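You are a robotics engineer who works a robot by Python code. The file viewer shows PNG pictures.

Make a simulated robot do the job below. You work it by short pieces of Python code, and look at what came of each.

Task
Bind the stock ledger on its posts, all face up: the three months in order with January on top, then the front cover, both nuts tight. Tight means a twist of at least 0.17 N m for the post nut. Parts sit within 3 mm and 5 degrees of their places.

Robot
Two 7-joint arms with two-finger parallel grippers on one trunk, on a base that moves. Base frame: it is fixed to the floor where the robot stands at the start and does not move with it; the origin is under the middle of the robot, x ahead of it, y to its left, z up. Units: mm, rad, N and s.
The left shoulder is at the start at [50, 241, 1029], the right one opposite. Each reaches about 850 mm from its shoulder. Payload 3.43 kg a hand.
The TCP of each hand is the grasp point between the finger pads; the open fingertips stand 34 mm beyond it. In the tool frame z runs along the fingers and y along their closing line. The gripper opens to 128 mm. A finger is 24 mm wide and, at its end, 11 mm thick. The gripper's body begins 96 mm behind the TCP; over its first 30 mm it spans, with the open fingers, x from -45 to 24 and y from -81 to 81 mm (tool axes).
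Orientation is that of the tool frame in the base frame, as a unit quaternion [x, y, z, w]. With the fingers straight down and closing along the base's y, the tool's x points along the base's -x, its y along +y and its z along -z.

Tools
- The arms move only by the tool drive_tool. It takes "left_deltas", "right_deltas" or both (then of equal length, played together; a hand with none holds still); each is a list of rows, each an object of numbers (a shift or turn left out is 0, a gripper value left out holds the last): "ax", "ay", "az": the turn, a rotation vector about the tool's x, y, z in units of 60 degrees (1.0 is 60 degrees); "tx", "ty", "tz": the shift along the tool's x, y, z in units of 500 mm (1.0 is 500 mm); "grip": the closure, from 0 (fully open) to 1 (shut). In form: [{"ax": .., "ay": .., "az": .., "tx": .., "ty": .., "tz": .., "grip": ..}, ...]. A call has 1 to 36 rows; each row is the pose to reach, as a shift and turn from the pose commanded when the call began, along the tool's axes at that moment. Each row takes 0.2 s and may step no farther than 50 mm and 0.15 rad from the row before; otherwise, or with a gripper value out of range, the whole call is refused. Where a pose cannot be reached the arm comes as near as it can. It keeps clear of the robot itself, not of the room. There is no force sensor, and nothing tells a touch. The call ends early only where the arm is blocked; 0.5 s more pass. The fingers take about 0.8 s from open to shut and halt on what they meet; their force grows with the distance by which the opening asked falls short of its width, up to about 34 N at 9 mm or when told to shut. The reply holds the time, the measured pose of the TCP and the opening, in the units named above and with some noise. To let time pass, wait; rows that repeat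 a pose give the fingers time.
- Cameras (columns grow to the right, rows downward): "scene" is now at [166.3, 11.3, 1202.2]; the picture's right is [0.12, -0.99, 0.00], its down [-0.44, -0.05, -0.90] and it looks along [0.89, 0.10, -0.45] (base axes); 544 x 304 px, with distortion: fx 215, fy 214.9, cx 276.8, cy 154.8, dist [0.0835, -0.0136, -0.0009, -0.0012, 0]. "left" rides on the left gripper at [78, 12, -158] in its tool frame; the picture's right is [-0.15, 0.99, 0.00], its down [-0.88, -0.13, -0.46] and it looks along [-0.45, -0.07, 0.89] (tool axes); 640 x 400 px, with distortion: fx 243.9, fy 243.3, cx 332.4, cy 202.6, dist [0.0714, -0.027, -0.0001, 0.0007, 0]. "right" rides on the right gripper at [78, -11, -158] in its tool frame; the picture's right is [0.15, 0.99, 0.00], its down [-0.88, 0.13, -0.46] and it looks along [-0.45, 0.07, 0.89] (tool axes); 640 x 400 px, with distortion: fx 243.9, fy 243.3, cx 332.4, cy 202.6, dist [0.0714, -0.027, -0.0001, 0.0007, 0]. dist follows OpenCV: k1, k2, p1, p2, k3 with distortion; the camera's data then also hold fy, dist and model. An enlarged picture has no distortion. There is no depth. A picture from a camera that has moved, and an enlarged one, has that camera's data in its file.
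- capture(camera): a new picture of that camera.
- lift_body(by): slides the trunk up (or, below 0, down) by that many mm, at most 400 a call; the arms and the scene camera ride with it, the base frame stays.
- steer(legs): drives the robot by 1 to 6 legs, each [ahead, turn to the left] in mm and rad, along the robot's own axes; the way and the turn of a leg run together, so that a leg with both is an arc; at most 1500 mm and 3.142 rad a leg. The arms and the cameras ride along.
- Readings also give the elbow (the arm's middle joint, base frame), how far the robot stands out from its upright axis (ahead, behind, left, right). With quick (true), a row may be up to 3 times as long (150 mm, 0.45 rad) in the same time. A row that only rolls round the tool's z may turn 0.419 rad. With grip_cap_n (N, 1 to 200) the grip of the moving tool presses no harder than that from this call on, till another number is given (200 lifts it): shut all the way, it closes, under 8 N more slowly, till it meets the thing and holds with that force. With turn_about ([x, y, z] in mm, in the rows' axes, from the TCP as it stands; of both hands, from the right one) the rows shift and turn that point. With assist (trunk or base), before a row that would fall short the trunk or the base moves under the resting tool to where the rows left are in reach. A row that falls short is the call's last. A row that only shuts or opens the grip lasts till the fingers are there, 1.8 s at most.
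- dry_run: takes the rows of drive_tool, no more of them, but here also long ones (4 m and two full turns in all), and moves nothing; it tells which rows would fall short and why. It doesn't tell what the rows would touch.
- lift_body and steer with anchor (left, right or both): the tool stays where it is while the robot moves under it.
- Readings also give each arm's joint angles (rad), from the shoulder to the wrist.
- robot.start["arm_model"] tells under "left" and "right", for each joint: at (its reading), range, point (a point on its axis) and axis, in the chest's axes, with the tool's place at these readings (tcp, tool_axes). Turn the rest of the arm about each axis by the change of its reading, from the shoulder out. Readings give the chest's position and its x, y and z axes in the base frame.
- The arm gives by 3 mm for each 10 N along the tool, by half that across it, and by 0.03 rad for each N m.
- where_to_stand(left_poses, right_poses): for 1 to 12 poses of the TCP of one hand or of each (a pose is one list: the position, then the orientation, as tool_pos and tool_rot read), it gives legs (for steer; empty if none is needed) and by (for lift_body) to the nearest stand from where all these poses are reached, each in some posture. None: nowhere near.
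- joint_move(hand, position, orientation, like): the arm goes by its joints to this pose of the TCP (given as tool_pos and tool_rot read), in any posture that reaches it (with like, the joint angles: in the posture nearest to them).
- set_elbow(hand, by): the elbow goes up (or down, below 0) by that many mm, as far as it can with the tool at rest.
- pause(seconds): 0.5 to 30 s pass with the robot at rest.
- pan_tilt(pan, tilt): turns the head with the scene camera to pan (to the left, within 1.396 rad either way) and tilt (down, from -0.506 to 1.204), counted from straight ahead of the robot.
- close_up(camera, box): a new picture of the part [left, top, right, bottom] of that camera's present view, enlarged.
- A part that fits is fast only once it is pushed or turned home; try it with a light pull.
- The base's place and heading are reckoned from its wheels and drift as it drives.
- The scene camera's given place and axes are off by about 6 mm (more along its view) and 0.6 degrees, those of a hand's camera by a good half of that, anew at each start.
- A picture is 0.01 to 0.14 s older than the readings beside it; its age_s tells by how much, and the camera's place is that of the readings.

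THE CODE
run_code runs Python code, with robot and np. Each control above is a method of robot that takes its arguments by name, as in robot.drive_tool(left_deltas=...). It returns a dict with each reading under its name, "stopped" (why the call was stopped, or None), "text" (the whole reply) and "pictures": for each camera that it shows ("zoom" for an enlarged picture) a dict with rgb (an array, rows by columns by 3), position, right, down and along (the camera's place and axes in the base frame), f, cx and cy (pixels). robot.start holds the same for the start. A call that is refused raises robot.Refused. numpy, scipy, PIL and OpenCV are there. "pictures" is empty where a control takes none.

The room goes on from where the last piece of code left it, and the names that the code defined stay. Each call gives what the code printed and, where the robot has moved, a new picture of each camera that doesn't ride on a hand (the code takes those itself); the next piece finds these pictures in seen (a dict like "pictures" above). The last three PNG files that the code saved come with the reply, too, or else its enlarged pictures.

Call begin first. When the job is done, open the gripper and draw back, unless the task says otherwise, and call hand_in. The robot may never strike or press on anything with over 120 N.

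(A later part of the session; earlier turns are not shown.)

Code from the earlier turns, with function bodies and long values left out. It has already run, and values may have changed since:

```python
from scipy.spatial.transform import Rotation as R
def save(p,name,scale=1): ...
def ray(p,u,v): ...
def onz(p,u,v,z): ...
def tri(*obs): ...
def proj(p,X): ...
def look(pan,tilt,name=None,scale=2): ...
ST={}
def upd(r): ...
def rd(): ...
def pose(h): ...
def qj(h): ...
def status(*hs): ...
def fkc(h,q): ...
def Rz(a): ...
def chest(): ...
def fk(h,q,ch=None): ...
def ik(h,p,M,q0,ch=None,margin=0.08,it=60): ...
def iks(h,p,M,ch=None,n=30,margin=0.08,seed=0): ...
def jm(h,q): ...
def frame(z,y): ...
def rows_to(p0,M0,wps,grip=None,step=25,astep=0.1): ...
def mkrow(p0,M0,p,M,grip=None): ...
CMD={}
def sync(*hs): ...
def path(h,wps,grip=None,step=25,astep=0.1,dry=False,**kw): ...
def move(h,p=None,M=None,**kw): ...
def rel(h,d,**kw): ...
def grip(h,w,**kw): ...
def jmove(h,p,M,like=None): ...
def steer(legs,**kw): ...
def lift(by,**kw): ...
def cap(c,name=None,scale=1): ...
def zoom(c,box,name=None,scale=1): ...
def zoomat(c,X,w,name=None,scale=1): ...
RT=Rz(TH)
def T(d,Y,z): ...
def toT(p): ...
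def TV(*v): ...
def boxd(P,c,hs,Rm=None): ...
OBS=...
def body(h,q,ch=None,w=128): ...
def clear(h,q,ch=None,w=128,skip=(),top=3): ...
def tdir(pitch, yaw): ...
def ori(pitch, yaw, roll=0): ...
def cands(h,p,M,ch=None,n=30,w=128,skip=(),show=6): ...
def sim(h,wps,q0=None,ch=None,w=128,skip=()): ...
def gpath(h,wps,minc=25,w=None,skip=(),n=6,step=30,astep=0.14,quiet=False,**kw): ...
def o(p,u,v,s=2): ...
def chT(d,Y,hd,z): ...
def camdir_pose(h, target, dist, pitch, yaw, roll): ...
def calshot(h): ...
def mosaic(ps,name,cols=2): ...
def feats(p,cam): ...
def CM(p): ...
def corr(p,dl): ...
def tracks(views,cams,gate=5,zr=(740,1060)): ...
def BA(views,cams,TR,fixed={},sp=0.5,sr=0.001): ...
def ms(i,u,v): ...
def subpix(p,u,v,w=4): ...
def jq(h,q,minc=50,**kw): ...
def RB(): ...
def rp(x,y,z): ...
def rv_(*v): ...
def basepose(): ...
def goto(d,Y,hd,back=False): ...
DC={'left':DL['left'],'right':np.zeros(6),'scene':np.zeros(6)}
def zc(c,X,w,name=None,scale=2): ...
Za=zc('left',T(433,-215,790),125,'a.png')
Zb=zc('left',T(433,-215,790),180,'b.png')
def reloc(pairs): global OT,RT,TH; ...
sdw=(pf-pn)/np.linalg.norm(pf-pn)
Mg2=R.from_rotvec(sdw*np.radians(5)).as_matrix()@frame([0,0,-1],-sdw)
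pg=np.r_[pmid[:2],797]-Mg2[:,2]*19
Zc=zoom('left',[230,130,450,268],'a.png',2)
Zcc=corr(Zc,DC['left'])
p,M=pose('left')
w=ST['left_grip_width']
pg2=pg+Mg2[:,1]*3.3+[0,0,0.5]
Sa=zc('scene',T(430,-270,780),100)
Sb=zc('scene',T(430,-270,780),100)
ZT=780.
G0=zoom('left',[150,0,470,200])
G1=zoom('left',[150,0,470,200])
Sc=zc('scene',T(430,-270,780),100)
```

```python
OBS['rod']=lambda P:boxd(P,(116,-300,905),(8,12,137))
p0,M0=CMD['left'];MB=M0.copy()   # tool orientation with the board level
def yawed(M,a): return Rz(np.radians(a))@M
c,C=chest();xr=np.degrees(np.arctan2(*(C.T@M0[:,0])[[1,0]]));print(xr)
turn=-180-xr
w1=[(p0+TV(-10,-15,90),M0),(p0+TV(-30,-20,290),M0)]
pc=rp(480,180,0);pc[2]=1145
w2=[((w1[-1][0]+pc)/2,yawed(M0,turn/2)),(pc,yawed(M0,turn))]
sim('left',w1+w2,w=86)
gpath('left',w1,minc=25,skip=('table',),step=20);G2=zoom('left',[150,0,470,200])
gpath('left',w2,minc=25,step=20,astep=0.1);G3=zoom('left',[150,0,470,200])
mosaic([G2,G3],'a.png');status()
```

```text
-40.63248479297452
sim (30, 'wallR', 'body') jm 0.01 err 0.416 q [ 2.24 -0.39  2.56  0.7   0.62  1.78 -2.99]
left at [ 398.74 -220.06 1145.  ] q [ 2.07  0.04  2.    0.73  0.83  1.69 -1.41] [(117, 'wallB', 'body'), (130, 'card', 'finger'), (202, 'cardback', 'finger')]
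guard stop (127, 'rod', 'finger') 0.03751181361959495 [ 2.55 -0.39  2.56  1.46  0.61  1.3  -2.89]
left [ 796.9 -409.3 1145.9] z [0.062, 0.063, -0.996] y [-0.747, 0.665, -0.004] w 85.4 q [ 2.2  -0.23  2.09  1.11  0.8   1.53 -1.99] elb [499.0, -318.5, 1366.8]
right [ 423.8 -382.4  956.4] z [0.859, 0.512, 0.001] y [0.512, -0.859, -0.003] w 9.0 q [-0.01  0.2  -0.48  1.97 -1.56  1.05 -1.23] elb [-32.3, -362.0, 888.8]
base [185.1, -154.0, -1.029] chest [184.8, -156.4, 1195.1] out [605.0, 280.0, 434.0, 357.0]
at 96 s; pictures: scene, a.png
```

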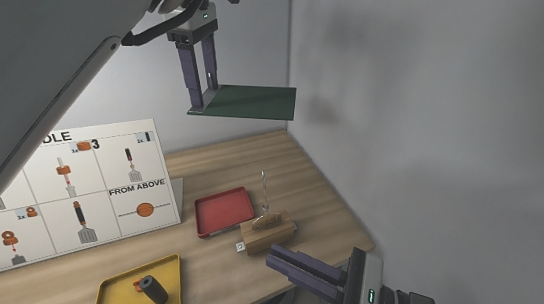

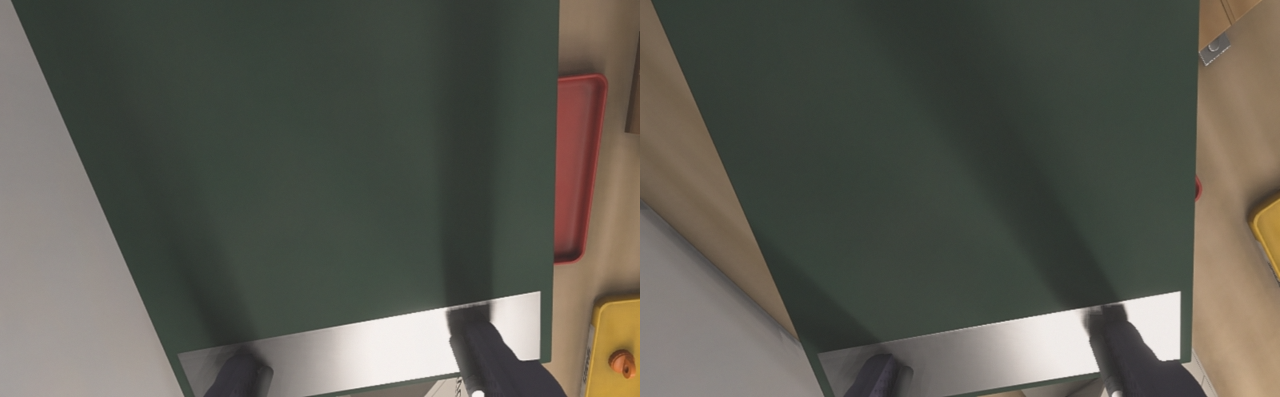

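```python
cur=np.degrees(R.from_matrix(CMD['left'][1]@M0.T).as_rotvec()[2]);print(cur)
pc=rp(500,230,0);pc[2]=1145
tot=turn+360
w2=[((CMD['left'][0]+pc)/2,yawed(M0,cur+10)),(pc,yawed(M0,30)),(pc,yawed(M0,120)),(pc,yawed(M0,tot))]
sim('left',w2,w=86)
print([toT(x[0]) for x in w2])
gpath('left',w2,minc=25,step=20,astep=0.1);G3=zoom('left',[150,0,470,200])
mosaic([G2,G3],'a.png');status()
```

```text
-32.16173427854433
sim (79, 'rod', 'finger') jm 0.01 err 0.093 q [ 2.54 -0.39  2.56  1.42  0.69  1.36  2.65]
[array([ 270.02, -296.84, 1144.01]), array([ 198.56, -341.42, 1145.  ]), array([ 198.56, -341.42, 1145.  ]), array([ 198.56, -341.42, 1145.  ])]
guard stop (84, 'rod', 'finger') 0.0344723799796124 [ 2.45 -0.39  2.56  1.29  0.63  1.51 -0.29]
left [ 708.7 -441.9 1143.5] z [0.035, 0.076, -0.996] y [-0.894, 0.448, 0.002] w 85.4 q [ 2.45 -0.29  2.54  1.29  0.5   1.4  -1.46] elb [456.2, -293.8, 1419.3]
right [ 423.7 -382.4  956.3] z [0.86, 0.51, 0.001] y [0.51, -0.86, -0.003] w 9.0 q [-0.01  0.2  -0.48  1.96 -1.55  1.05 -1.24] elb [-39.6, -364.7, 893.7]
base [185.1, -154.0, -1.029] chest [183.5, -155.7, 1198.8] out [590.0, 280.0, 352.0, 357.0]
at 99 s; pictures: scene, a.png
```

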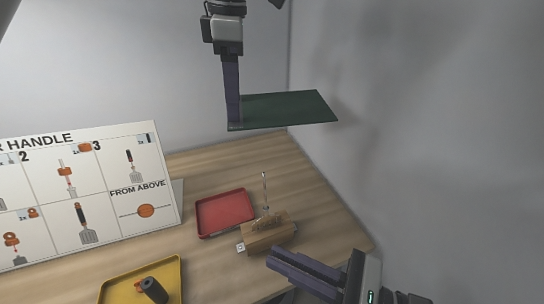

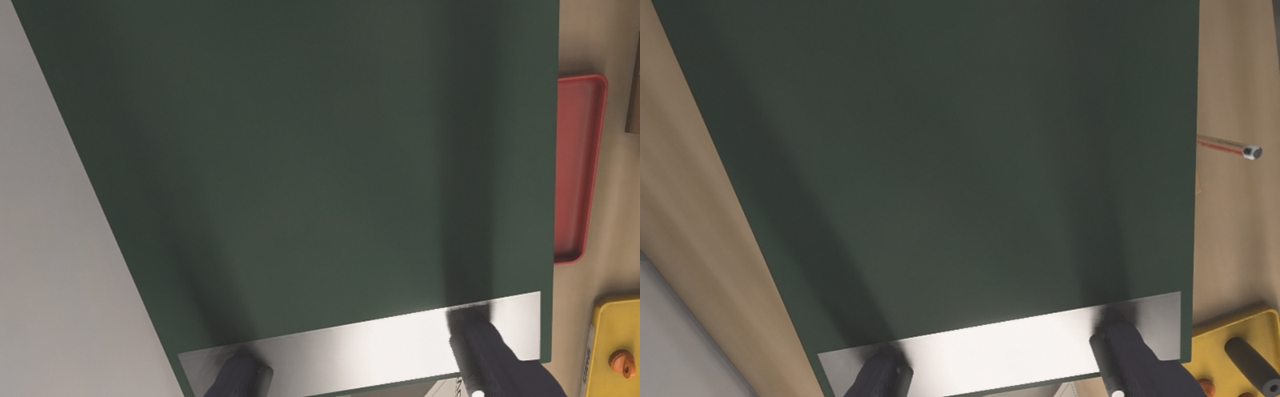

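```python
HELD={'left':None,'right':None}
_body=body
def body(h,q,ch=None,w=128):
    P,r,nm=_body(h,q,ch,w)
    if HELD[h] is not None:
        p,M,_=fk(h,q,ch);H=HELD[h]@M.T+p
        P=np.vstack([P,H]);r=np.r_[r,np.full(len(H),5.)];nm=nm+['held']*len(H)
    return P,r,nm
fx=frame([0,0,-1],-sdw)
HELD['left']=np.array([MB.T@(fx@[x,y,36]) for x in np.linspace(-18,212,12) for y in np.linspace(-80,80,9)])
print(clear('left',qj('left'),None,86))
cur=np.degrees(R.from_matrix(CMD['left'][1]@M0.T).as_rotvec()[2]);print(cur)
pc=T(220,-120,1145)
gpath('left',[(pc,yawed(M0,cur+15))],minc=20,step=20)
upd(robot.set_elbow(hand='left',by=-90));sync('left');status('left')
w2=[(T(180,-100,1145),yawed(M0,90)),(T(180,-100,1145),yawed(M0,tot))]
sim('left',w2,w=86)
```

```text
[(47, 'wallR', 'held'), (78, 'rod', 'held'), (212, 'block', 'held')]
-16.945560850689898
left at [ 220.19 -120.06 1145.7 ] q [ 2.75 -0.29  2.37  1.87  0.42  1.21 -1.6 ] [(66, 'rod', 'held'), (124, 'card', 'held'), (164, 'cardback', 'held')]
left [ 706.5 -255.  1145.6] z [0.016, 0.085, -0.996] y [-0.979, 0.204, 0.002] w 85.4 q [ 2.73 -0.3   2.34  1.87  0.44  1.22 -1.62] elb [418.5, -231.1, 1467.1]
base [185.1, -154.0, -1.029] chest [182.3, -156.6, 1199.3] out [436.0, 280.0, 455.0, 357.0]
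sim (67, 'card', 'held') jm 0.01 err 0 q [ 2.85 -0.39  2.24  2.12  0.6   1.15  2.03]
at 102 s; pictures: scene
```

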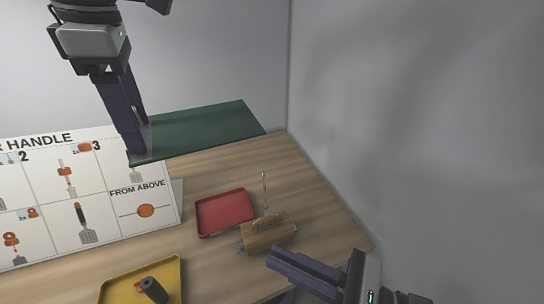

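```python
print(basepose())
steer([[-230,0]]);print(basepose())
steer([[0,0.6]]);print(basepose())
c,C=chest();MBr=C.T@CMD['left'][1];xr=np.degrees(np.arctan2(MBr[1,0],MBr[0,0]));print(xr)
Mc=CMD['left'][1];pc=rp(500,200,0);pc[2]=1145
w2=[(pc,yawed(Mc,70)),(pc,yawed(Mc,150)),(pc,yawed(Mc,180-xr))]
sim('left',w2,w=86);status('left')
S8=look(1.2,0.6,'a.png')
```

```text
(np.float64(-310.73743753355024), np.float64(-129.92120551938518), np.float64(-0.8198269027715483))
(np.float64(-466.08142502437113), np.float64(30.723014888482865), np.float64(-0.8128269027715485))
(np.float64(-464.3091557366993), np.float64(33.45047920025213), np.float64(-0.2018269027715484))
-42.761490285469996
sim (138, 'card', 'held') jm 0.01 err 0.155 q [ 2.49 -0.39  2.56  1.33  0.71  1.43  2.71]
left [ 549.6  260.6 1146.1] z [-0.034, 0.079, -0.996] y [-0.915, -0.403, -0.001] w 85.4 q [ 2.73 -0.3   2.34  1.87  0.44  1.22 -1.62] elb [303.6, 110.7, 1464.4]
base [68.8, 37.7, -0.411] chest [66.8, 35.6, 1197.8] out [435.0, 280.0, 455.0, 357.0]
at 107 s; pictures: scene, a.png
```

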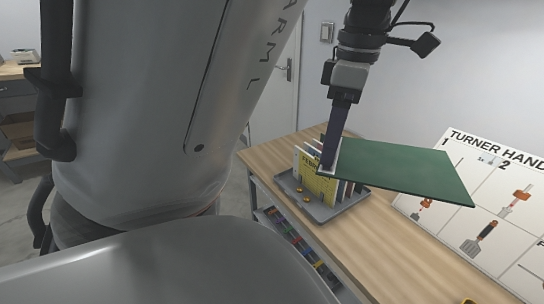

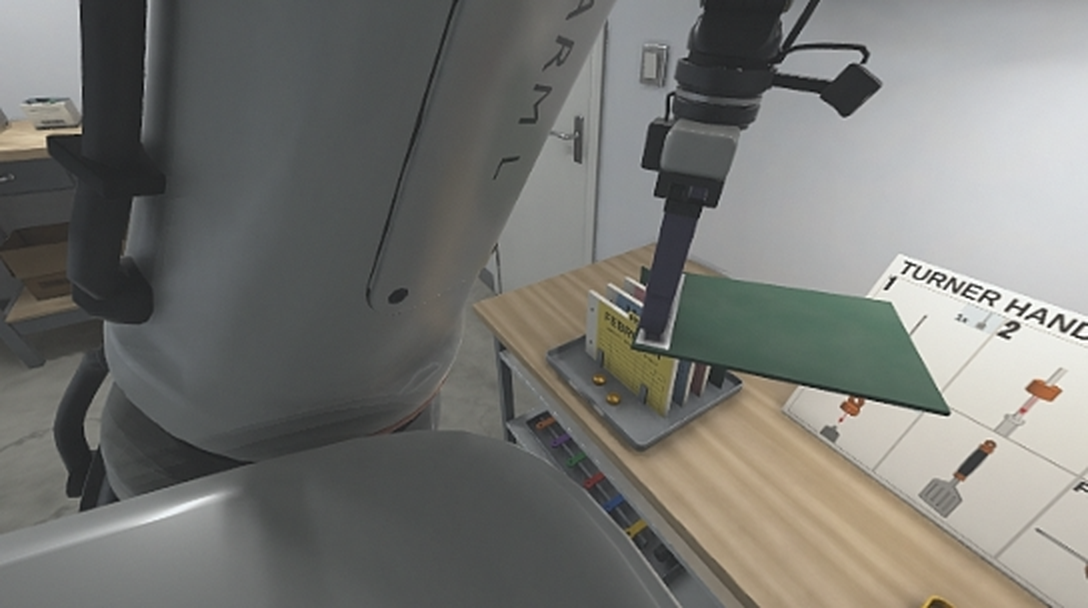

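```python
def manifold(h,p,M,q0,ch=None,n=14,st=0.12,margin=0.01):
    q0,e=ik(h,p,M,q0,ch,margin);out=[q0]
    if e>0.01:return []
    for sg in(1,-1):
        q=q0.copy();prev=None
        for i in range(n):
            pp,MM,pts,ax=fkc(h,q);J=np.vstack([np.cross(ax,pp-pts).T/300,ax.T]);nv=np.linalg.svd(J)[2][-1]
            nv=nv*np.sign(nv[2])*sg if prev is None else nv*np.sign(nv@prev)
            prev=nv;q2,e=ik(h,p,M,q+nv*st,ch,margin)
            if e>0.005 or np.linalg.norm(q2-q)<0.02:break
            q=q2;out=out+[q] if sg>0 else [q]+out
    return out
for q in manifold('left',*CMD['left'],qj('left'),st=0.15): print(q,fkc('left',q)[2][3].round())
print(fkc('left',qj('left'))[2][[3,5]])
```

```text
[ 2.61 -0.39  2.19  1.87  0.59  1.29 -1.76] [208. 138. 247.]
[ 2.67 -0.35  2.27  1.87  0.51  1.25 -1.69] [195. 150. 259.]
[ 2.73 -0.3   2.34  1.87  0.44  1.22 -1.62] [183. 164. 270.]
[ 2.78 -0.25  2.41  1.87  0.36  1.19 -1.55] [171. 178. 279.]
[ 2.83 -0.19  2.48  1.87  0.28  1.16 -1.48] [160. 194. 287.]
[ 2.87 -0.13  2.54  1.87  0.2   1.15 -1.4 ] [148. 211. 293.]
[ 2.88 -0.12  2.56  1.87  0.17  1.14 -1.37] [145. 216. 295.]
[[183.41 162.68 269.35]
 [368.3  383.36 182.57]]
at 107 s; pictures: none, as the robot has not moved
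```

```python
Mc=CMD['left'][1];pc=rp(400,420,0);pc[2]=1120
hd=np.degrees(basepose()[2]);xT=np.degrees(np.arctan2(*(RT.T@Mc[:,0])[[1,0]]));print(hd,xT)
w2=[(pc,yawed(Mc,70)),(pc,yawed(Mc,150)),(pc,yawed(Mc,180-xT))]
q=sim('left',w2,w=86)
Mf=w2[-1][1]
for st_ in [(-335,7,-11.6),(-335,-20,-11.6),(-335,7,-20)]:
    ch=chT(*st_,1198);print(st_,clear('right',qj('right'),ch,10))
    sim('left',[(T(200,250,1050),Mf),(T(210,250,820),Mf)],q0=q,ch=ch,w=86,skip=('table',))
```

```text
-11.563829721006941 -54.248326031796324
sim (129, 'rack', 'held') jm 0.01 err 0 q [ 2.33 -0.39  1.94  1.82  0.98  1.35  2.09]
(-335, 7, -11.6) [(46, 'handle', 'body'), (120, 'ytray', 'body'), (122, 'table', 'fore')]
sim (50, 'card', 'held') jm 0.01 err 0 q [ 1.89 -0.22  2.56  1.62  1.23  0.65  2.24]
(-335, -20, -11.6) [(65, 'handle', 'body'), (113, 'rod', 'fore'), (119, 'block', 'fore')]
sim (50, 'card', 'held') jm 0.01 err 0 q [ 1.84 -0.22  2.45  1.61  1.33  0.73  2.15]
(-335, 7, -20) [(87, 'handle', 'finger'), (117, 'block', 'body'), (131, 'ytray', 'body')]
sim (50, 'card', 'held') jm 0.01 err 0 q [ 1.81 -0.2   2.35  1.75  1.52  0.78  2.02]
at 107 s; pictures: none, as the robot has not moved
```

```python
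w2=[(pc,yawed(Mc,70)),(pc,yawed(Mc,150)),(pc,yawed(Mc,180-xT+10))]
if gpath('left',w2,minc=40,step=20,astep=0.12):
    steer([[0,np.radians(-22)-basepose()[2]],[135,0]]);print(basepose())
status()
S8=look(0.45,0.75,'a.png');PL4=cap('left','l.png',2)
```

```text
left at [   9.96  362.2  1120.3 ] q [ 2.53 -0.3   2.18  1.83  0.76  1.17  2.42] [(150, 'rack', 'held'), (298, 'table', 'held'), (330, 'cardback', 'held')]
(np.float64(-339.5078213832242), np.float64(-21.839546514989706), np.float64(-0.3838269027715484))
left [ 749.4   79.4 1118.2] z [0.08, -0.017, -0.997] y [0.225, 0.974, 0.001] w 85.4 q [ 2.53 -0.3   2.18  1.83  0.76  1.18  2.42] elb [464.6, -40.3, 1437.0]
right [ 495.7 -145.2  956.7] z [0.563, 0.826, 0.001] y [0.826, -0.563, -0.008] w 9.0 q [-0.01  0.2  -0.48  1.96 -1.55  1.05 -1.24] elb [69.5, -319.1, 893.0]
base [179.4, -42.3, -0.593] chest [183.3, -41.8, 1198.8] out [442.0, 280.0, 485.0, 357.0]
at 121 s; pictures: scene, a.png, l.png
```

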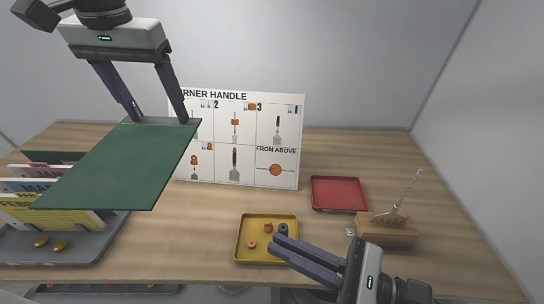

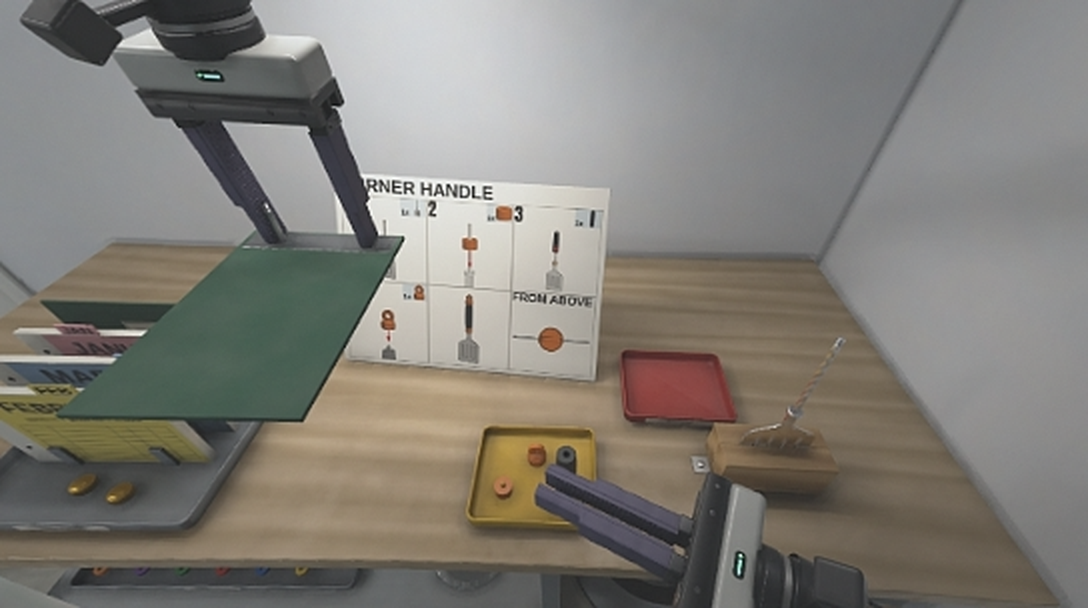

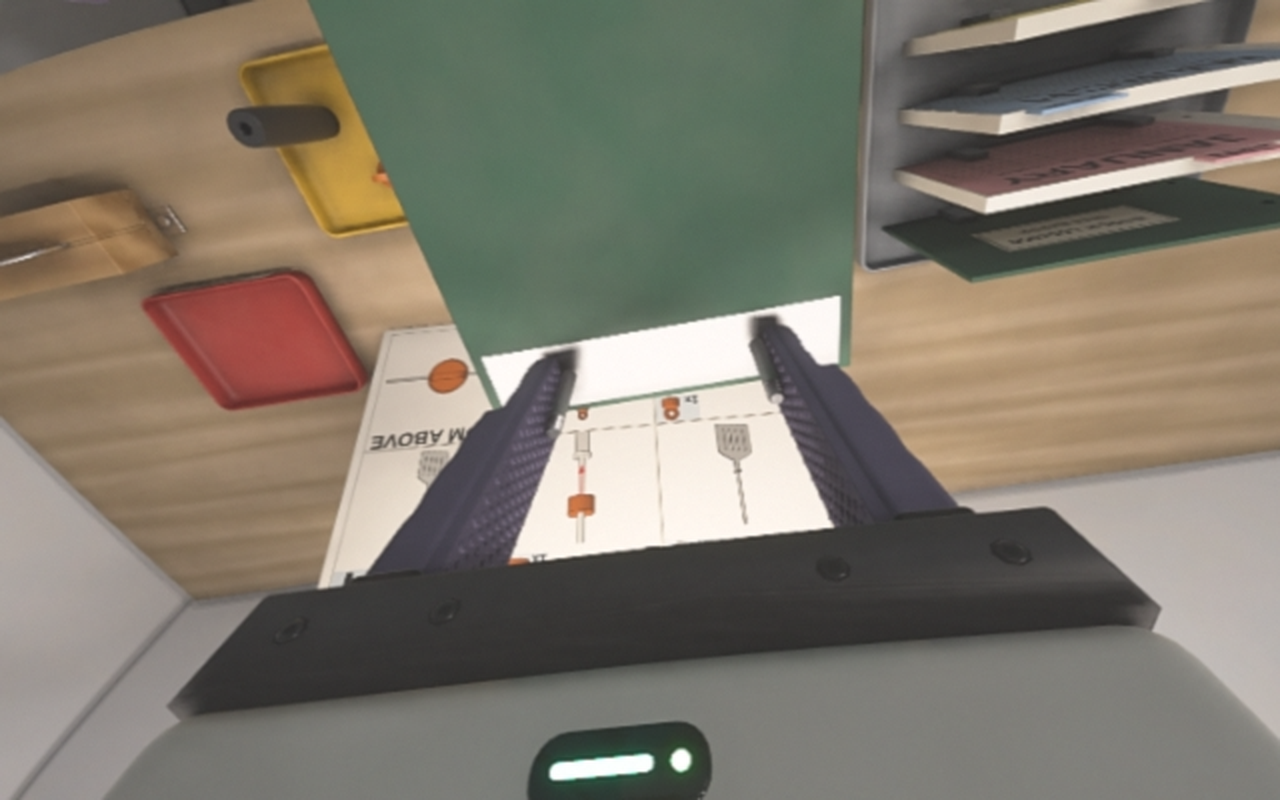

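```python
Ze=zoom('scene',[60,190,270,304],'a.png',2)
for n,(u,v,z) in dict(e1=(0,556,780),e2=(230,561,780),e3=(470,570,780),BR=(819,262,780),cardBR=(596,380,780),yFL=(468,523,802),yBL=(484,426,802),rFR=(197,526,797),rBR=(262,422,797),rod=(840,339,1040)).items():
    print(n,toT(onz(*o(S8,u,v),z)))
PL4c=corr(PL4,DC['left'])
for n,(u,v,z) in dict(e1=(0,75,780),e2=(250,0,780),BR=(189,601,780),cardBR=(384,331,780),rBR=(866,268,797),rF=(871,0,797),rod=(0,0,1040)).items():
    print(n,toT(onz(*o(PL4c,u,v),z)))
print(toT(pose('left')[0]))
```

```text
e1 [-24.73 590.81 780.  ]
e2 [-24.33 339.68 780.  ]
e3 [-24.12  65.92 780.  ]
BR [ 603.17 -554.74  780.  ]
cardBR [255.63 -81.75 780.  ]
yFL [ 17.16  74.67 802.  ]
yBL [146.82  80.28 802.  ]
rFR [  5.24 388.09 797.  ]
rBR [142.28 394.02 797.  ]
rod [ 116.99 -291.46 1040.  ]
e1 [   1.14 -290.23  780.  ]
e2 [ -4.22 -60.78 780.  ]
BR [ 619.88 -557.93  780.  ]
cardBR [261.36 -89.06 780.  ]
rBR [270.92 405.18 797.  ]
rF [ 70.78 395.21 797.  ]
rod [  31.68    3.65 1040.  ]
[ 192.8   215.57 1118.2 ]
at 121 s; pictures: a.png
```

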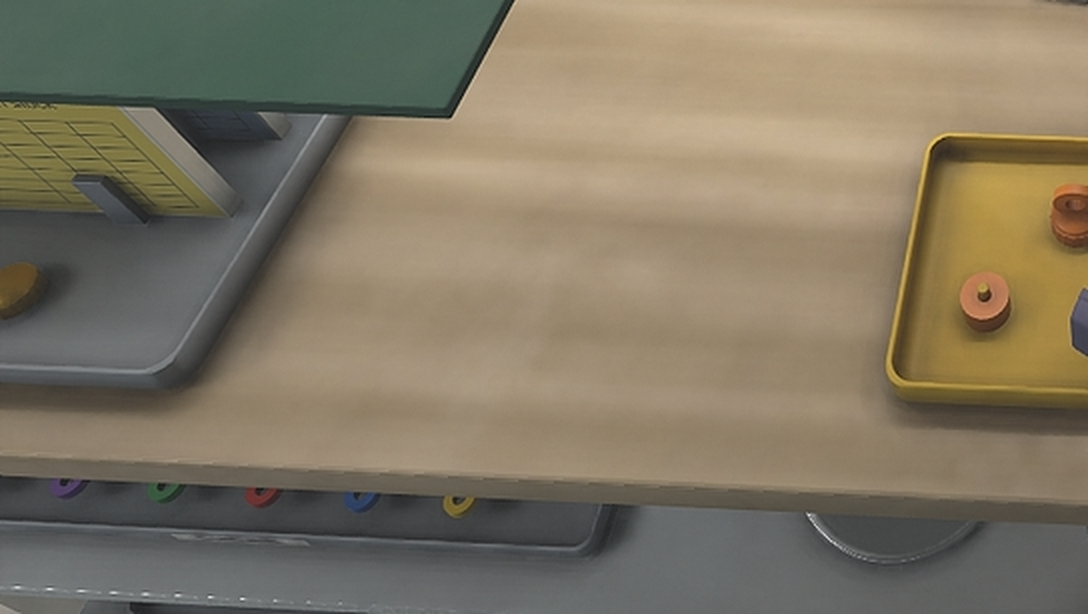

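```python
Mc=CMD['left'][1];xT=np.degrees(np.arctan2(*(RT.T@Mc[:,0])[[1,0]]));Mf=yawed(Mc,(180-xT+180)%360-180);print(xT)
gpath('left',[(T(195,240,1050),Mf),(T(195,240,845),Mf)],minc=25,step=20,skip=('table',));rd()
Ze=zoom('scene',[60,170,270,288],'a.png',2);cap('left','l.png',1);
```

```text
178.9973329178031
left at [192.8  238.67 848.5 ] q [ 1.93 -0.12  2.35  1.87  1.48  0.76  1.93] [(71, 'ytray', 'held'), (76, 'card', 'held'), (83, 'rack', 'held')]
at 126 s; pictures: scene, a.png, l.png
```

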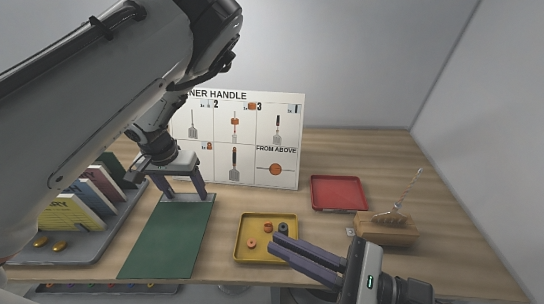

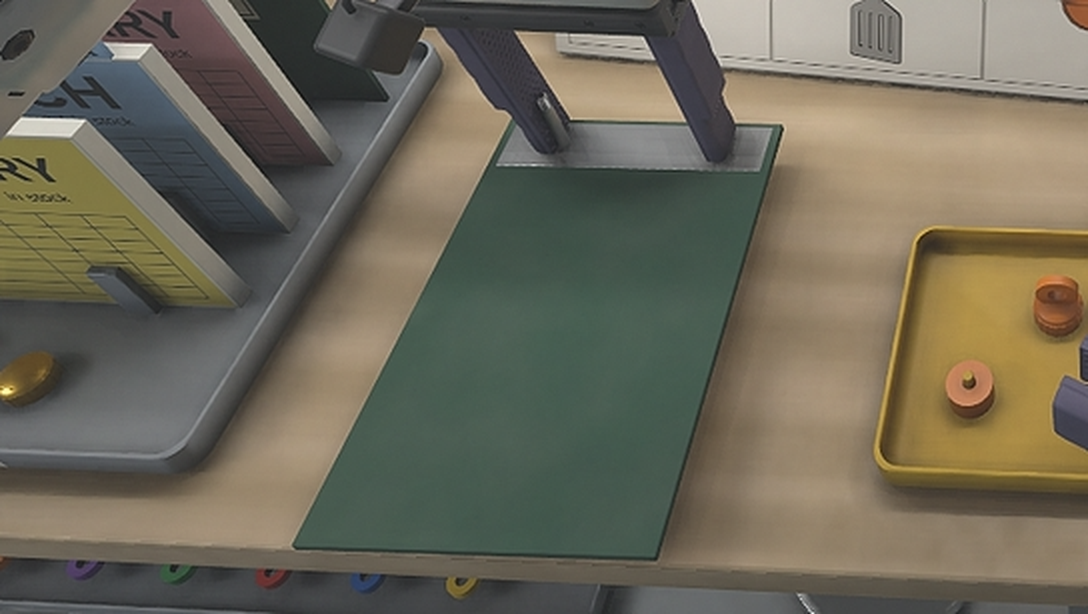

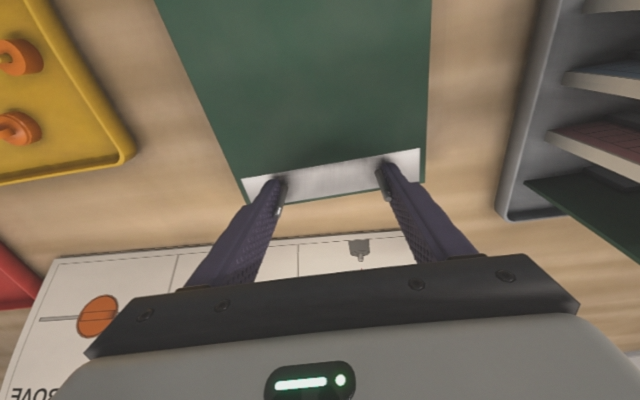

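```python
for dz in (-18,-4,-3,-3,-2):
    rel('left',[0,0,dz],step=5);print(CMD['left'][0][2],pose('left')[0]-CMD['left'][0])
    if pose('left')[0][2]<820.5:break
```

```text
827.0 [-0.23  0.26  1.6 ]
823.0 [ 1.67 -0.14  2.2 ]
820.0 [ 0.67 -0.04  1.9 ]
817.0 [-0.23 -0.34  3.5 ]
815.0 [-0.33 -0.34  5.5 ]
at 129 s; pictures: scene
```

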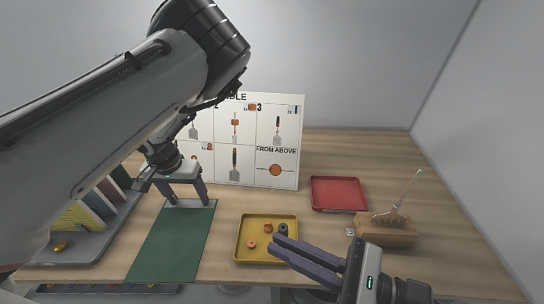

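```python
rel('left',[0,0,3],step=5);print(grip('left',110));HELD['left']=None
gpath('left',[(CMD['left'][0]+[0,0,70],Mf),(T(150,330,1060),Mf)],minc=20,step=20,skip=('table',))
grip('left',128);cap('left','l.png',2);
Ze=zoom('scene',[60,170,270,288],'a.png',2)
```

```text
110.0
left at [ 146.29  330.62 1060.7 ] q [ 2.27 -0.14  1.85  1.97  1.04  1.18  1.89] [(90, 'rack', 'finger'), (203, 'cardback', 'finger'), (241, 'card', 'finger')]
at 136 s; pictures: scene, l.png, a.png
```

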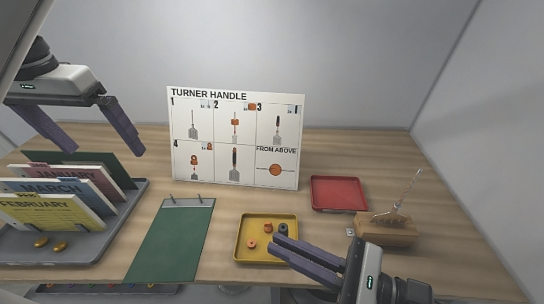

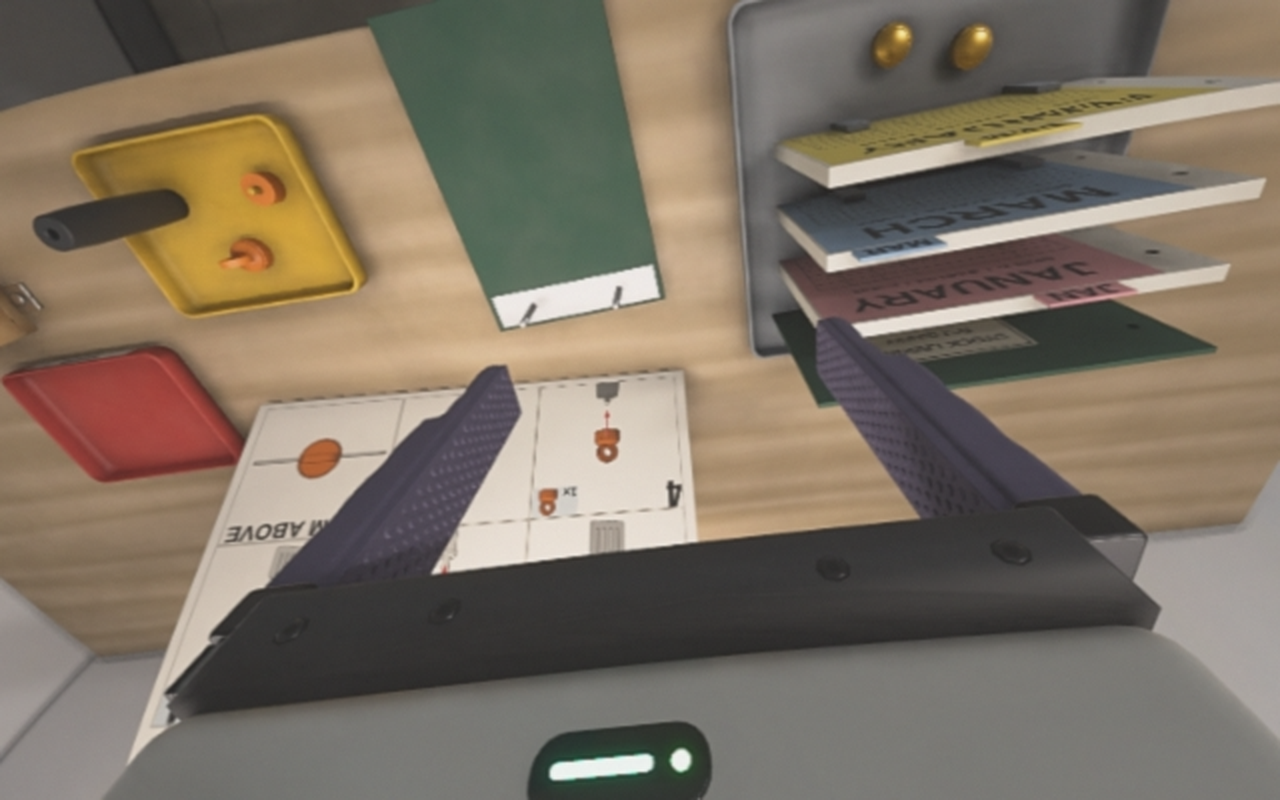

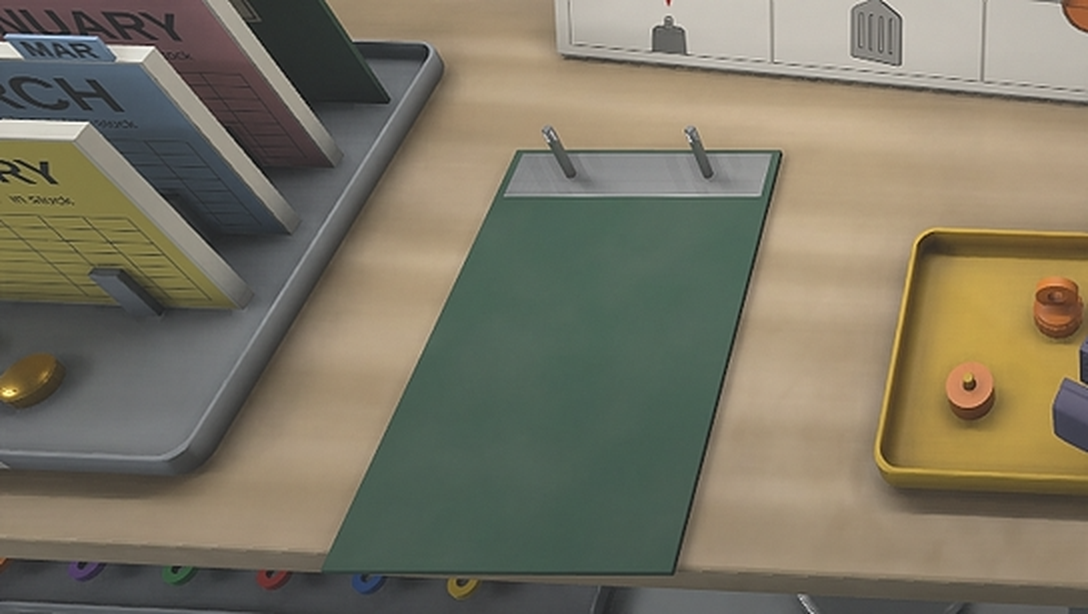

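```python
OBS['rack']=lambda P:np.minimum(boxd(P,(140,545,790),(135,150,12)),boxd(P,(185,525,872),(75,115,92)))
OBS['handle']=lambda P:boxd(P,(70,-41,832),(14,14,56))
OBS['ytray']=lambda P:boxd(P,(84,-4,792),(68,86,12))
OBS['table']=lambda P:boxd(P,(292,180,ZT-20),(308,770,20))
OBS['ledger']=lambda P:boxd(P,(98,238,800),(115,82,22))
def best(h,p,M,ch,skip=(),w=30,n=14,show=2):
    L=[]
    for q in iks(h,p,M,ch,n):
        if q[2]>0.6:continue
        c=clear(h,q,ch,w,skip);L.append((min(c[0][0],40)/100+min(jm(h,q),0.6),q,c))
    L.sort(key=lambda x:-x[0])
    for s,q,c in L[:show]:print('  ',q,round(jm(h,q),2),c[:2],'elb',fkc(h,q)[2][3].round())
    if not L:print('   none')
    return L[0][1] if L else None
al=30
for st_ in [(-340,320,0,1150),(-340,400,0,1150)]:
    ch=chT(*st_);print(st_)
    print(' rack cover');best('right',T(250,425,905),ori(al,90,0),ch,skip=('rack',))
    print(' rack feb');best('right',T(115,425,905),ori(al,90,0),ch,skip=('rack',))
    print(' place');best('right',T(0,195,820),ori(3,al,90),ch,skip=('ledger',))
    print(' left view');best('left',*camdir_pose('left',T(195,240,825),300,55,-45,0),ch,w=128)
```

```text
(-340, 320, 0, 1150)
 rack cover
   [ 1.39  0.16 -1.7   0.85 -0.53  0.85 -1.42] 0.57 [(19, 'cardback', 'body'), (46, 'card', 'body')] elb [ 354. -272.  -57.]
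   [ 1.02  0.02 -0.73  0.85 -1.58  1.21 -1.19] 0.43 [(19, 'cardback', 'body'), (46, 'card', 'body')] elb [ 323. -235. -149.]
 rack feb
   [ 1.21  0.47 -1.49  1.63 -1.23  0.6  -0.79] 0.88 [(94, 'ledger', 'body'), (98, 'table', 'finger')] elb [ 317. -365. -100.]
   [ 1.42  0.46 -1.77  1.63 -0.88  0.43 -0.99] 0.79 [(94, 'ledger', 'body'), (98, 'table', 'finger')] elb [ 332. -362.  -47.]
 place
   [-0.65  0.6  -0.41  2.14 -2.44 -0.25  1.07] 0.38 [(12, 'table', 'finger'), (93, 'ytray', 'cam')] elb [ -92. -411. -218.]
   [-0.54  0.77 -0.59  2.14  1.13  0.4  -2.42] 0.38 [(12, 'table', 'finger'), (93, 'ytray', 'cam')] elb [ -54. -448. -207.]
 left view
   [ 1.15  0.4  -1.18  1.93 -2.22  1.39  0.59] 0.59 [(25, 'rack', 'body'), (78, 'ledger', 'finger')] elb [ 320.  345. -113.]
   [ 1.78  0.43 -1.88  1.93 -1.95  0.86  0.91] 0.59 [(25, 'rack', 'body'), (78, 'ledger', 'finger')] elb [335. 352.  56.]
(-340, 400, 0, 1150)
 rack cover
   [ 1.02  0.24 -0.81  0.97 -1.39  1.24 -1.22] 0.64 [(19, 'cardback', 'body'), (46, 'card', 'body')] elb [ 316. -302. -148.]
   [ 0.86 -0.15  0.04  0.97 -2.22  1.66 -1.32] 0.25 [(19, 'cardback', 'body'), (46, 'card', 'body')] elb [ 296. -197. -185.]
 rack feb
   [ 1.07  0.68 -1.31  1.72 -1.19  0.75 -0.93] 0.8 [(94, 'ledger', 'body'), (98, 'table', 'finger')] elb [ 275. -420. -117.]
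   [ 0.71  0.5  -0.79  1.72 -1.55  1.11 -0.84] 0.8 [(94, 'ledger', 'body'), (98, 'table', 'finger')] elb [ 242. -377. -203.]
 place
   [-0.77  0.1   0.22  2.1  -1.16  0.68 -0.27] 0.39 [(12, 'table', 'finger'), (93, 'ytray', 'cam')] elb [-150. -276. -235.]
   [-0.63 -0.27  0.48  2.1  -1.47  1.07 -0.14] 0.13 [(12, 'table', 'finger'), (93, 'ytray', 'cam')] elb [-113. -167. -254.]
 left view
   [ 1.72  0.18 -1.8   1.74 -1.96  0.94  0.96] 0.59 [(25, 'rack', 'body'), (78, 'ledger', 'finger')] elb [356. 279.  40.]
   [ 2.05  0.04 -2.16  1.74 -1.77  0.58  1.12] 0.41 [(25, 'rack', 'body'), (78, 'ledger', 'finger')] elb [330. 237. 134.]
at 136 s; pictures: none, as the robot has not moved
```

```python
gpath('left',[(T(120,330,1130),Mf)],minc=30)
steer([[-300,0]]);print(basepose())
qL=np.array([1.75,0.65,-1.5,1.6,-1.7,1.3,0.8]);a=fkc('left',qL);print(a[0],a[1][:,2],a[2][[3,5]])
gpath('right',[(rp(330,-60,-240),frame(rv_(0.6,0.8,0),rv_(0.8,-0.6,0)))],minc=50)
print(jq('left',qL));status()
```

```text
left at [ 117.38  331.02 1131.3 ] q [ 2.38 -0.22  1.71  1.97  0.89  1.32  1.91] [(134, 'rack', 'finger'), (264, 'cardback', 'finger'), (276, 'ledger', 'finger')]
(np.float64(-619.8548594198737), np.float64(96.32164958625711), np.float64(-0.3888269027715484))
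[ 596.23  134.41 -102.04] [ 0.46 -0.2  -0.87] [[304.45 412.98  47.5 ]
 [487.95 181.18 102.38]]
right at [-335.58  -84.18  959.  ] q [-0.6   0.29 -0.11  2.34 -1.57  0.66 -1.36] [(315, 'wallR', 'fore'), (332, 'table', 'finger'), (349, 'ytray', 'finger')]
jq clearance (181, 'handle', 'finger')
refused it found no way there; nothing moved
False
left [ 450.9  377.2 1132. ] z [0.086, -0.021, -0.996] y [0.209, 0.978, -0.003] w 128.1 q [ 2.38 -0.22  1.71  1.96  0.89  1.33  1.91] elb [256.4, 139.1, 1417.6]
right [ 170.3 -104.1  959. ] z [0.947, 0.321, -0.005] y [0.321, -0.947, 0.002] w 9.0 q [-0.6   0.29 -0.11  2.34 -1.57  0.66 -1.36] elb [-338.6, -83.4, 940.0]
base [-70.7, 131.8, -0.598] chest [-69.0, 130.2, 1197.1] out [362.0, 280.0, 576.0, 384.0]
at 142 s; pictures: scene
```

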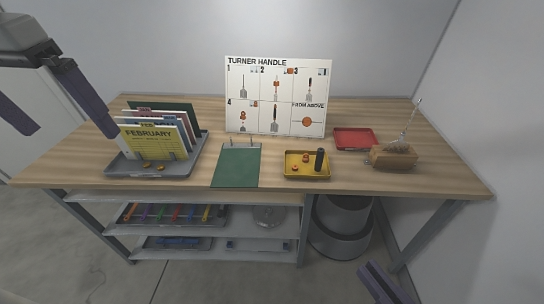

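```python
c,C=chest()
def rori(pitch,yaw,roll): return chest()[1]@RT.T@ori(pitch,yaw,roll)
Mc=CMD['left'][1]
w=[(rp(420,620,-60),rori(55,20,180)),(rp(560,620,-60),rori(15,20,180))]
q=sim('left',w)
for x in manifold('left',*w[-1],q,st=0.4,n=12): print(x,fkc('left',x)[2][3].round())
if gpath('left',w,minc=60):
    upd(robot.set_elbow(hand='left',by=-500));sync('left');status('left')
```

```text
sim (146, 'rack', 'finger') jm 0.23 err 0 q [2.34 0.23 2.27 1.75 2.5  0.95 0.8 ]
[ 1.6  -0.06  1.6   1.75  2.85  1.34  1.6 ] [361. 242.   9.]
[ 1.73 -0.05  1.72  1.75  2.78  1.3   1.47] [357. 245.  47.]
[1.95 0.   1.92 1.75 2.66 1.2  1.25] [341. 261. 108.]
[2.15 0.1  2.1  1.75 2.57 1.08 1.03] [312. 289. 160.]
[2.34 0.23 2.27 1.75 2.5  0.95 0.8 ] [273. 327. 199.]
[2.51 0.39 2.42 1.75 2.46 0.8  0.56] [227. 372. 219.]
[2.67 0.56 2.54 1.75 2.48 0.66 0.3 ] [182. 416. 220.]
left at [ 135.8  457.1 1138. ] q [2.31 0.2  2.23 1.75 2.5  0.97 0.85] [(155, 'rack', 'finger'), (259, 'cardback', 'finger'), (294, 'ledger', 'cam')]
Traceback (most recent call last):
  File "code51", line 8, in <module>
    upd(robot.set_elbow(hand='left',by=-500));sync('left');status('left')
        ~~~~~~~~~~~~~~~^^^^^^^^^^^^^^^^^^^^^
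Refused: -500 is not a number from -400 to 400
at 145 s; pictures: scene
```

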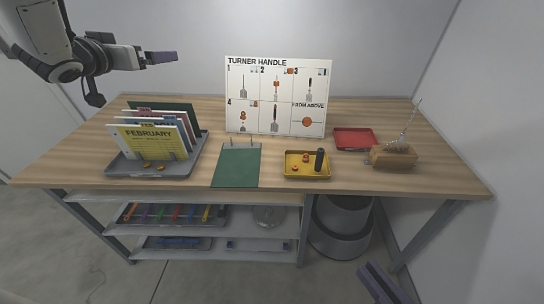

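```python
def jpath(h,qt,minc=60,n=None):
    q0=qj(h);qt=np.array(qt,float);n=n or int(np.ceil(np.abs(qt-q0).max()/0.11))
    qs=[q0+(qt-q0)*s for s in np.linspace(0,1,n+1)[1:]]
    worst=min(clear(h,q,None,ST[h+'_grip_width'])[0] for q in qs)
    if worst[0]<minc: print('too close',worst);return False
    ok=path(h,[fk(h,q)[:2] for q in qs],step=45,astep=0.14);print(worst,'q',qj(h));return ok
q=qj('left');jpath('left',[*q[:4],2.3,0.6,0.85])
q=qj('left');jpath('left',[*q[:4],-1.2,0.6,0.85])
status('left')
```

```text
(63, 'rack', 'finger') q [2.23 0.15 2.17 1.75 2.29 0.67 0.95]
too close (33, 'rack', 'finger')
left [ 721.6  383.1 1069.5] z [0.831, 0.005, -0.556] y [0.136, 0.968, 0.212] w 128.1 q [2.23 0.15 2.17 1.75 2.29 0.67 0.95] elb [349.2, 211.8, 1379.1]
base [-70.7, 131.8, -0.598] chest [-67.7, 129.7, 1198.3] out [570.0, 280.0, 737.0, 383.0]
at 147 s; pictures: scene
```

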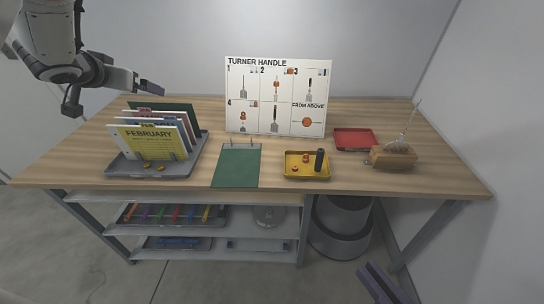

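```python
gpath('left',[(CMD['left'][0]+[0,0,100]+rv_(-30,-40,0),CMD['left'][1])],minc=50)
steer([[0,np.radians(25)-basepose()[2]]]);print(basepose())
S9=look(0.9,0.35,'a.png');status()
```

```text
left at [  58.33  480.62 1169.9 ] q [ 2.53 -0.02  2.11  1.9   1.95  0.59  1.17] [(166, 'rack', 'finger'), (321, 'ledger', 'finger'), (332, 'cardback', 'finger')]
(np.float64(-619.0367720867721), np.float64(96.80199645615278), np.float64(0.45917309722845157))
left [ 245.   843.  1170.2] z [0.548, 0.625, -0.555] y [-0.634, 0.744, 0.211] w 128.1 q [ 2.54 -0.01  2.12  1.9   1.96  0.58  1.16] elb [95.6, 433.2, 1448.5]
right [266.6 152.6 958.4] z [0.389, 0.921, -0.005] y [0.921, -0.389, 0.002] w 9.0 q [-0.6   0.28 -0.11  2.34 -1.57  0.66 -1.36] elb [-90.2, -212.4, 940.3]
base [-69.4, 131.8, 0.25] chest [-67.9, 130.2, 1198.3] out [541.0, 280.0, 697.0, 383.0]
at 152 s; pictures: scene, a.png
```

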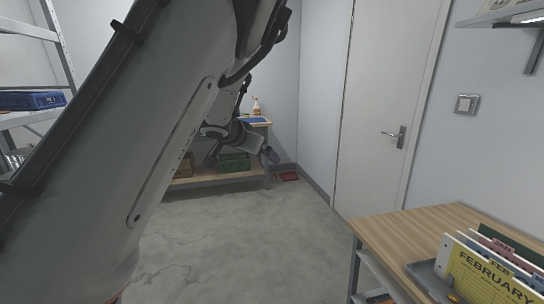

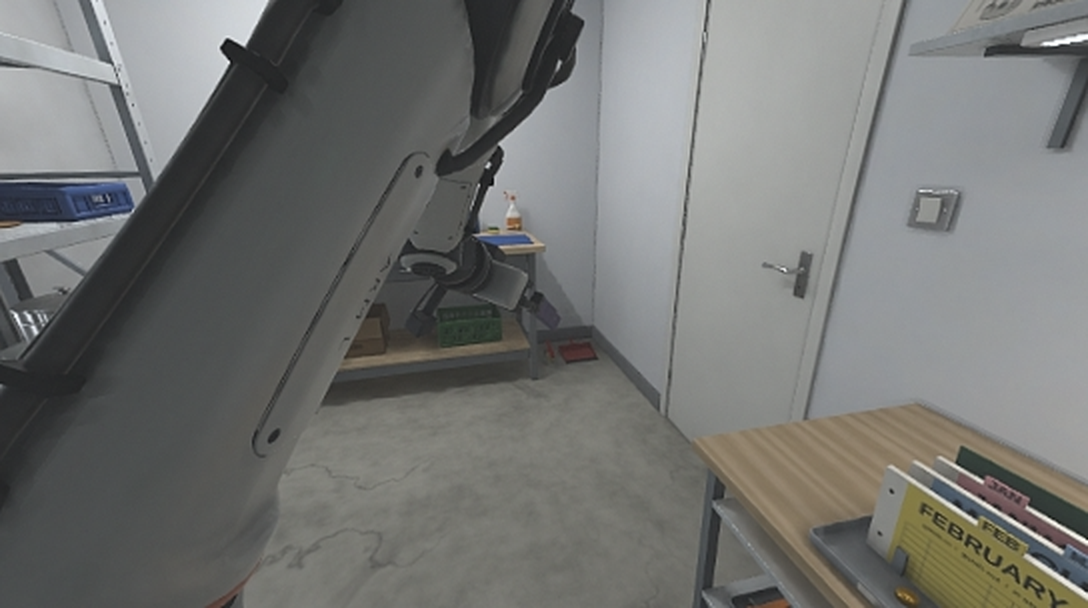

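```python
q=qj('left');jpath('left',[*q[:4],-1.2,0.6,0.85])
upd(robot.set_elbow(hand='left',by=-400));sync('left');status('left')
S10=look(-0.3,-0.2,'a.png',1)
```

```text
(503, 'table', 'finger') q [ 2.06 -0.18  1.69  1.9   0.14  0.3  -0.21]
left [  -9.   878.9 1223.1] z [-0.523, 0.788, -0.325] y [0.436, -0.08, -0.896] w 128.1 q [ 0.99  0.27  0.73  1.91  1.81  1.37 -1.09] elb [145.5, 529.0, 1047.5]
base [-69.4, 131.8, 0.25] chest [-67.6, 129.3, 1197.9] out [390.0, 280.0, 761.0, 384.0]
at 162 s; pictures: scene, a.png
```

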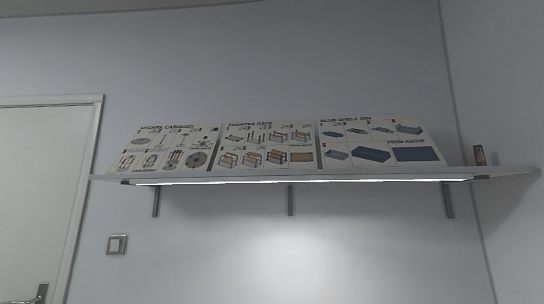

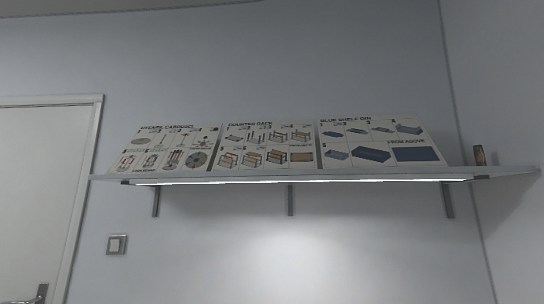

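```python
def ond(p,u,v,d):
    oo,dd=ray(p,u,v);a=toT(oo);b=RT.T@dd;return a+b*(d-a[0])/b[0]
for u,v in [(157,187),(156,216),(290,186),(290,215),(445,184),(451,218)]: print(ond(S10,u,v,600))
for d in (280,330,380): print(d,ond(S10,90,178,d),ond(S10,540,170,d),ond(S10,300,180,d))
X,e=tri(o(S9,910,50),(S10,90,177));print(toT(X),e)
OBS['shelf']=lambda P:np.minimum(boxd(P,(450,150,1520),(160,800,75)),boxd(P,(560,150,1400),(50,800,100)))
status('left')
q=qj('left');jpath('left',[*q[:4],1.2,1.0,-0.5])
q=qj('left');jpath('left',[*q[:4],-0.5,0.9,0.5])
```

```text
[ 600.    952.32 1502.76]
[ 600.    937.51 1355.42]
[ 600.    243.44 1497.89]
[ 600.    245.33 1361.13]
[ 600.   -421.01 1505.25]
[ 600.   -420.93 1366.03]
280 [ 280.    984.17 1522.41] [ 280.   -480.75 1523.25] [ 280.    177.62 1499.51]
330 [ 330.   1040.71 1528.19] [ 330.   -522.32 1529.08] [ 330.    180.15 1503.75]
380 [ 380.   1097.25 1533.97] [ 380.   -563.89 1534.92] [ 380.    182.67 1508.  ]
[ 265.28  973.31 1529.85] [6.05, 6.05]
left [  -9.   878.9 1223.1] z [-0.523, 0.788, -0.325] y [0.436, -0.08, -0.896] w 128.1 q [ 0.99  0.27  0.73  1.91  1.81  1.37 -1.09] elb [145.5, 529.0, 1047.5]
base [-69.4, 131.8, 0.25] chest [-67.6, 129.3, 1197.9] out [390.0, 280.0, 761.0, 384.0]
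(478, 'table', 'upper') q [ 0.82  0.48  0.6   1.9   1.43  1.27 -0.58]
(530, 'table', 'upper') q [ 0.36  1.1   0.4   1.89  0.58  0.94 -0.4 ]
at 169 s; pictures: scene
```

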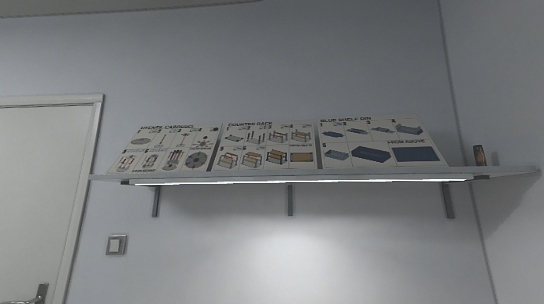

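```python
q=qj('left');jpath('left',[*q[:4],-1.0,0.9,0.3])
q=qj('left');jpath('left',[1.0,0.9,-0.8,1.9,-1.7,1.2,0.5])
w=[(rp(520,260,-80),rori(50,-20,0))];sim('left',w);gpath('left',w,minc=60);status()
```

```text
(502, 'rack', 'finger') q [-0.19  1.42  0.67  1.87 -0.48  0.66 -0.07]
(262, 'rack', 'finger') q [-0.71  2.48  0.41  1.9  -0.18  0.3  -0.38]
sim (286, 'rack', 'finger') jm 0.01 err 0 q [-0.25  2.56  0.14  2.05 -0.9   0.32  0.23]
left at [-265.6   561.83 1116.3 ] q [-0.26  2.57  0.12  2.05 -0.85  0.3   0.18] [(363, 'rack', 'finger'), (378, 'table', 'finger'), (385, 'ledger', 'finger')]
left [ 372.9  513.3 1116.3] z [0.642, -0.065, -0.764] y [-0.104, -0.995, -0.002] w 128.1 q [-0.26  2.57  0.12  2.05 -0.85  0.3   0.18] elb [-37.8, 557.6, 1447.8]
right [266.6 152.7 958.4] z [0.386, 0.922, -0.002] y [0.922, -0.386, 0.0] w 9.0 q [-0.6   0.29 -0.11  2.34 -1.57  0.66 -1.36] elb [-88.4, -212.8, 942.7]
base [-69.4, 131.8, 0.25] chest [-67.4, 129.6, 1198.2] out [577.0, 280.0, 475.0, 384.0]
at 178 s; pictures: scene
```

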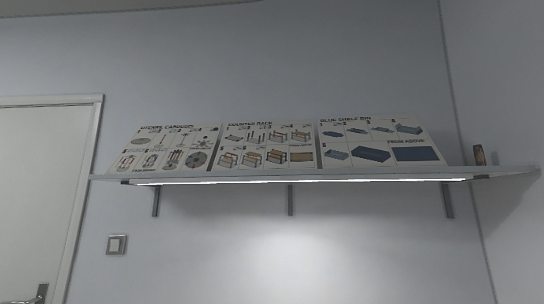

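```python
upd(robot.set_elbow(hand='left',by=-220));sync('left');status('left')
p,M=CMD['left']
qt,e=ik('left',p,M,[1.0,0.9,-1.2,2.0,-1.8,1.2,0.8]);print(qt,e)
try: jmove('left',p,M,like=qt)
except robot.Refused as ex: print(ex)
status('left')
```

```text
left [ 372.6  513.2 1116.1] z [0.641, -0.06, -0.765] y [-0.097, -0.995, -0.003] w 128.1 q [-1.13  1.94  1.39  2.05 -1.68  1.09  0.56] elb [-33.7, 681.8, 1252.5]
base [-69.4, 131.8, 0.25] chest [-67.7, 129.2, 1200.2] out [577.0, 280.0, 589.0, 383.0]
[ 1.37  1.16 -0.99  2.05 -1.81  1.35  0.52] 0.0
err [ 0.4 -0.8 -0.8]
left [ 373.   512.4 1115.3] z [0.639, -0.062, -0.767] y [-0.099, -0.995, -0.002] w 128.1 q [ 1.34  1.14 -0.95  2.05 -1.82  1.37  0.51] elb [-12.5, 679.2, 1177.4]
base [-69.4, 131.8, 0.25] chest [-67.9, 129.7, 1198.6] out [576.0, 280.0, 587.0, 383.0]
at 185 s; pictures: scene
```

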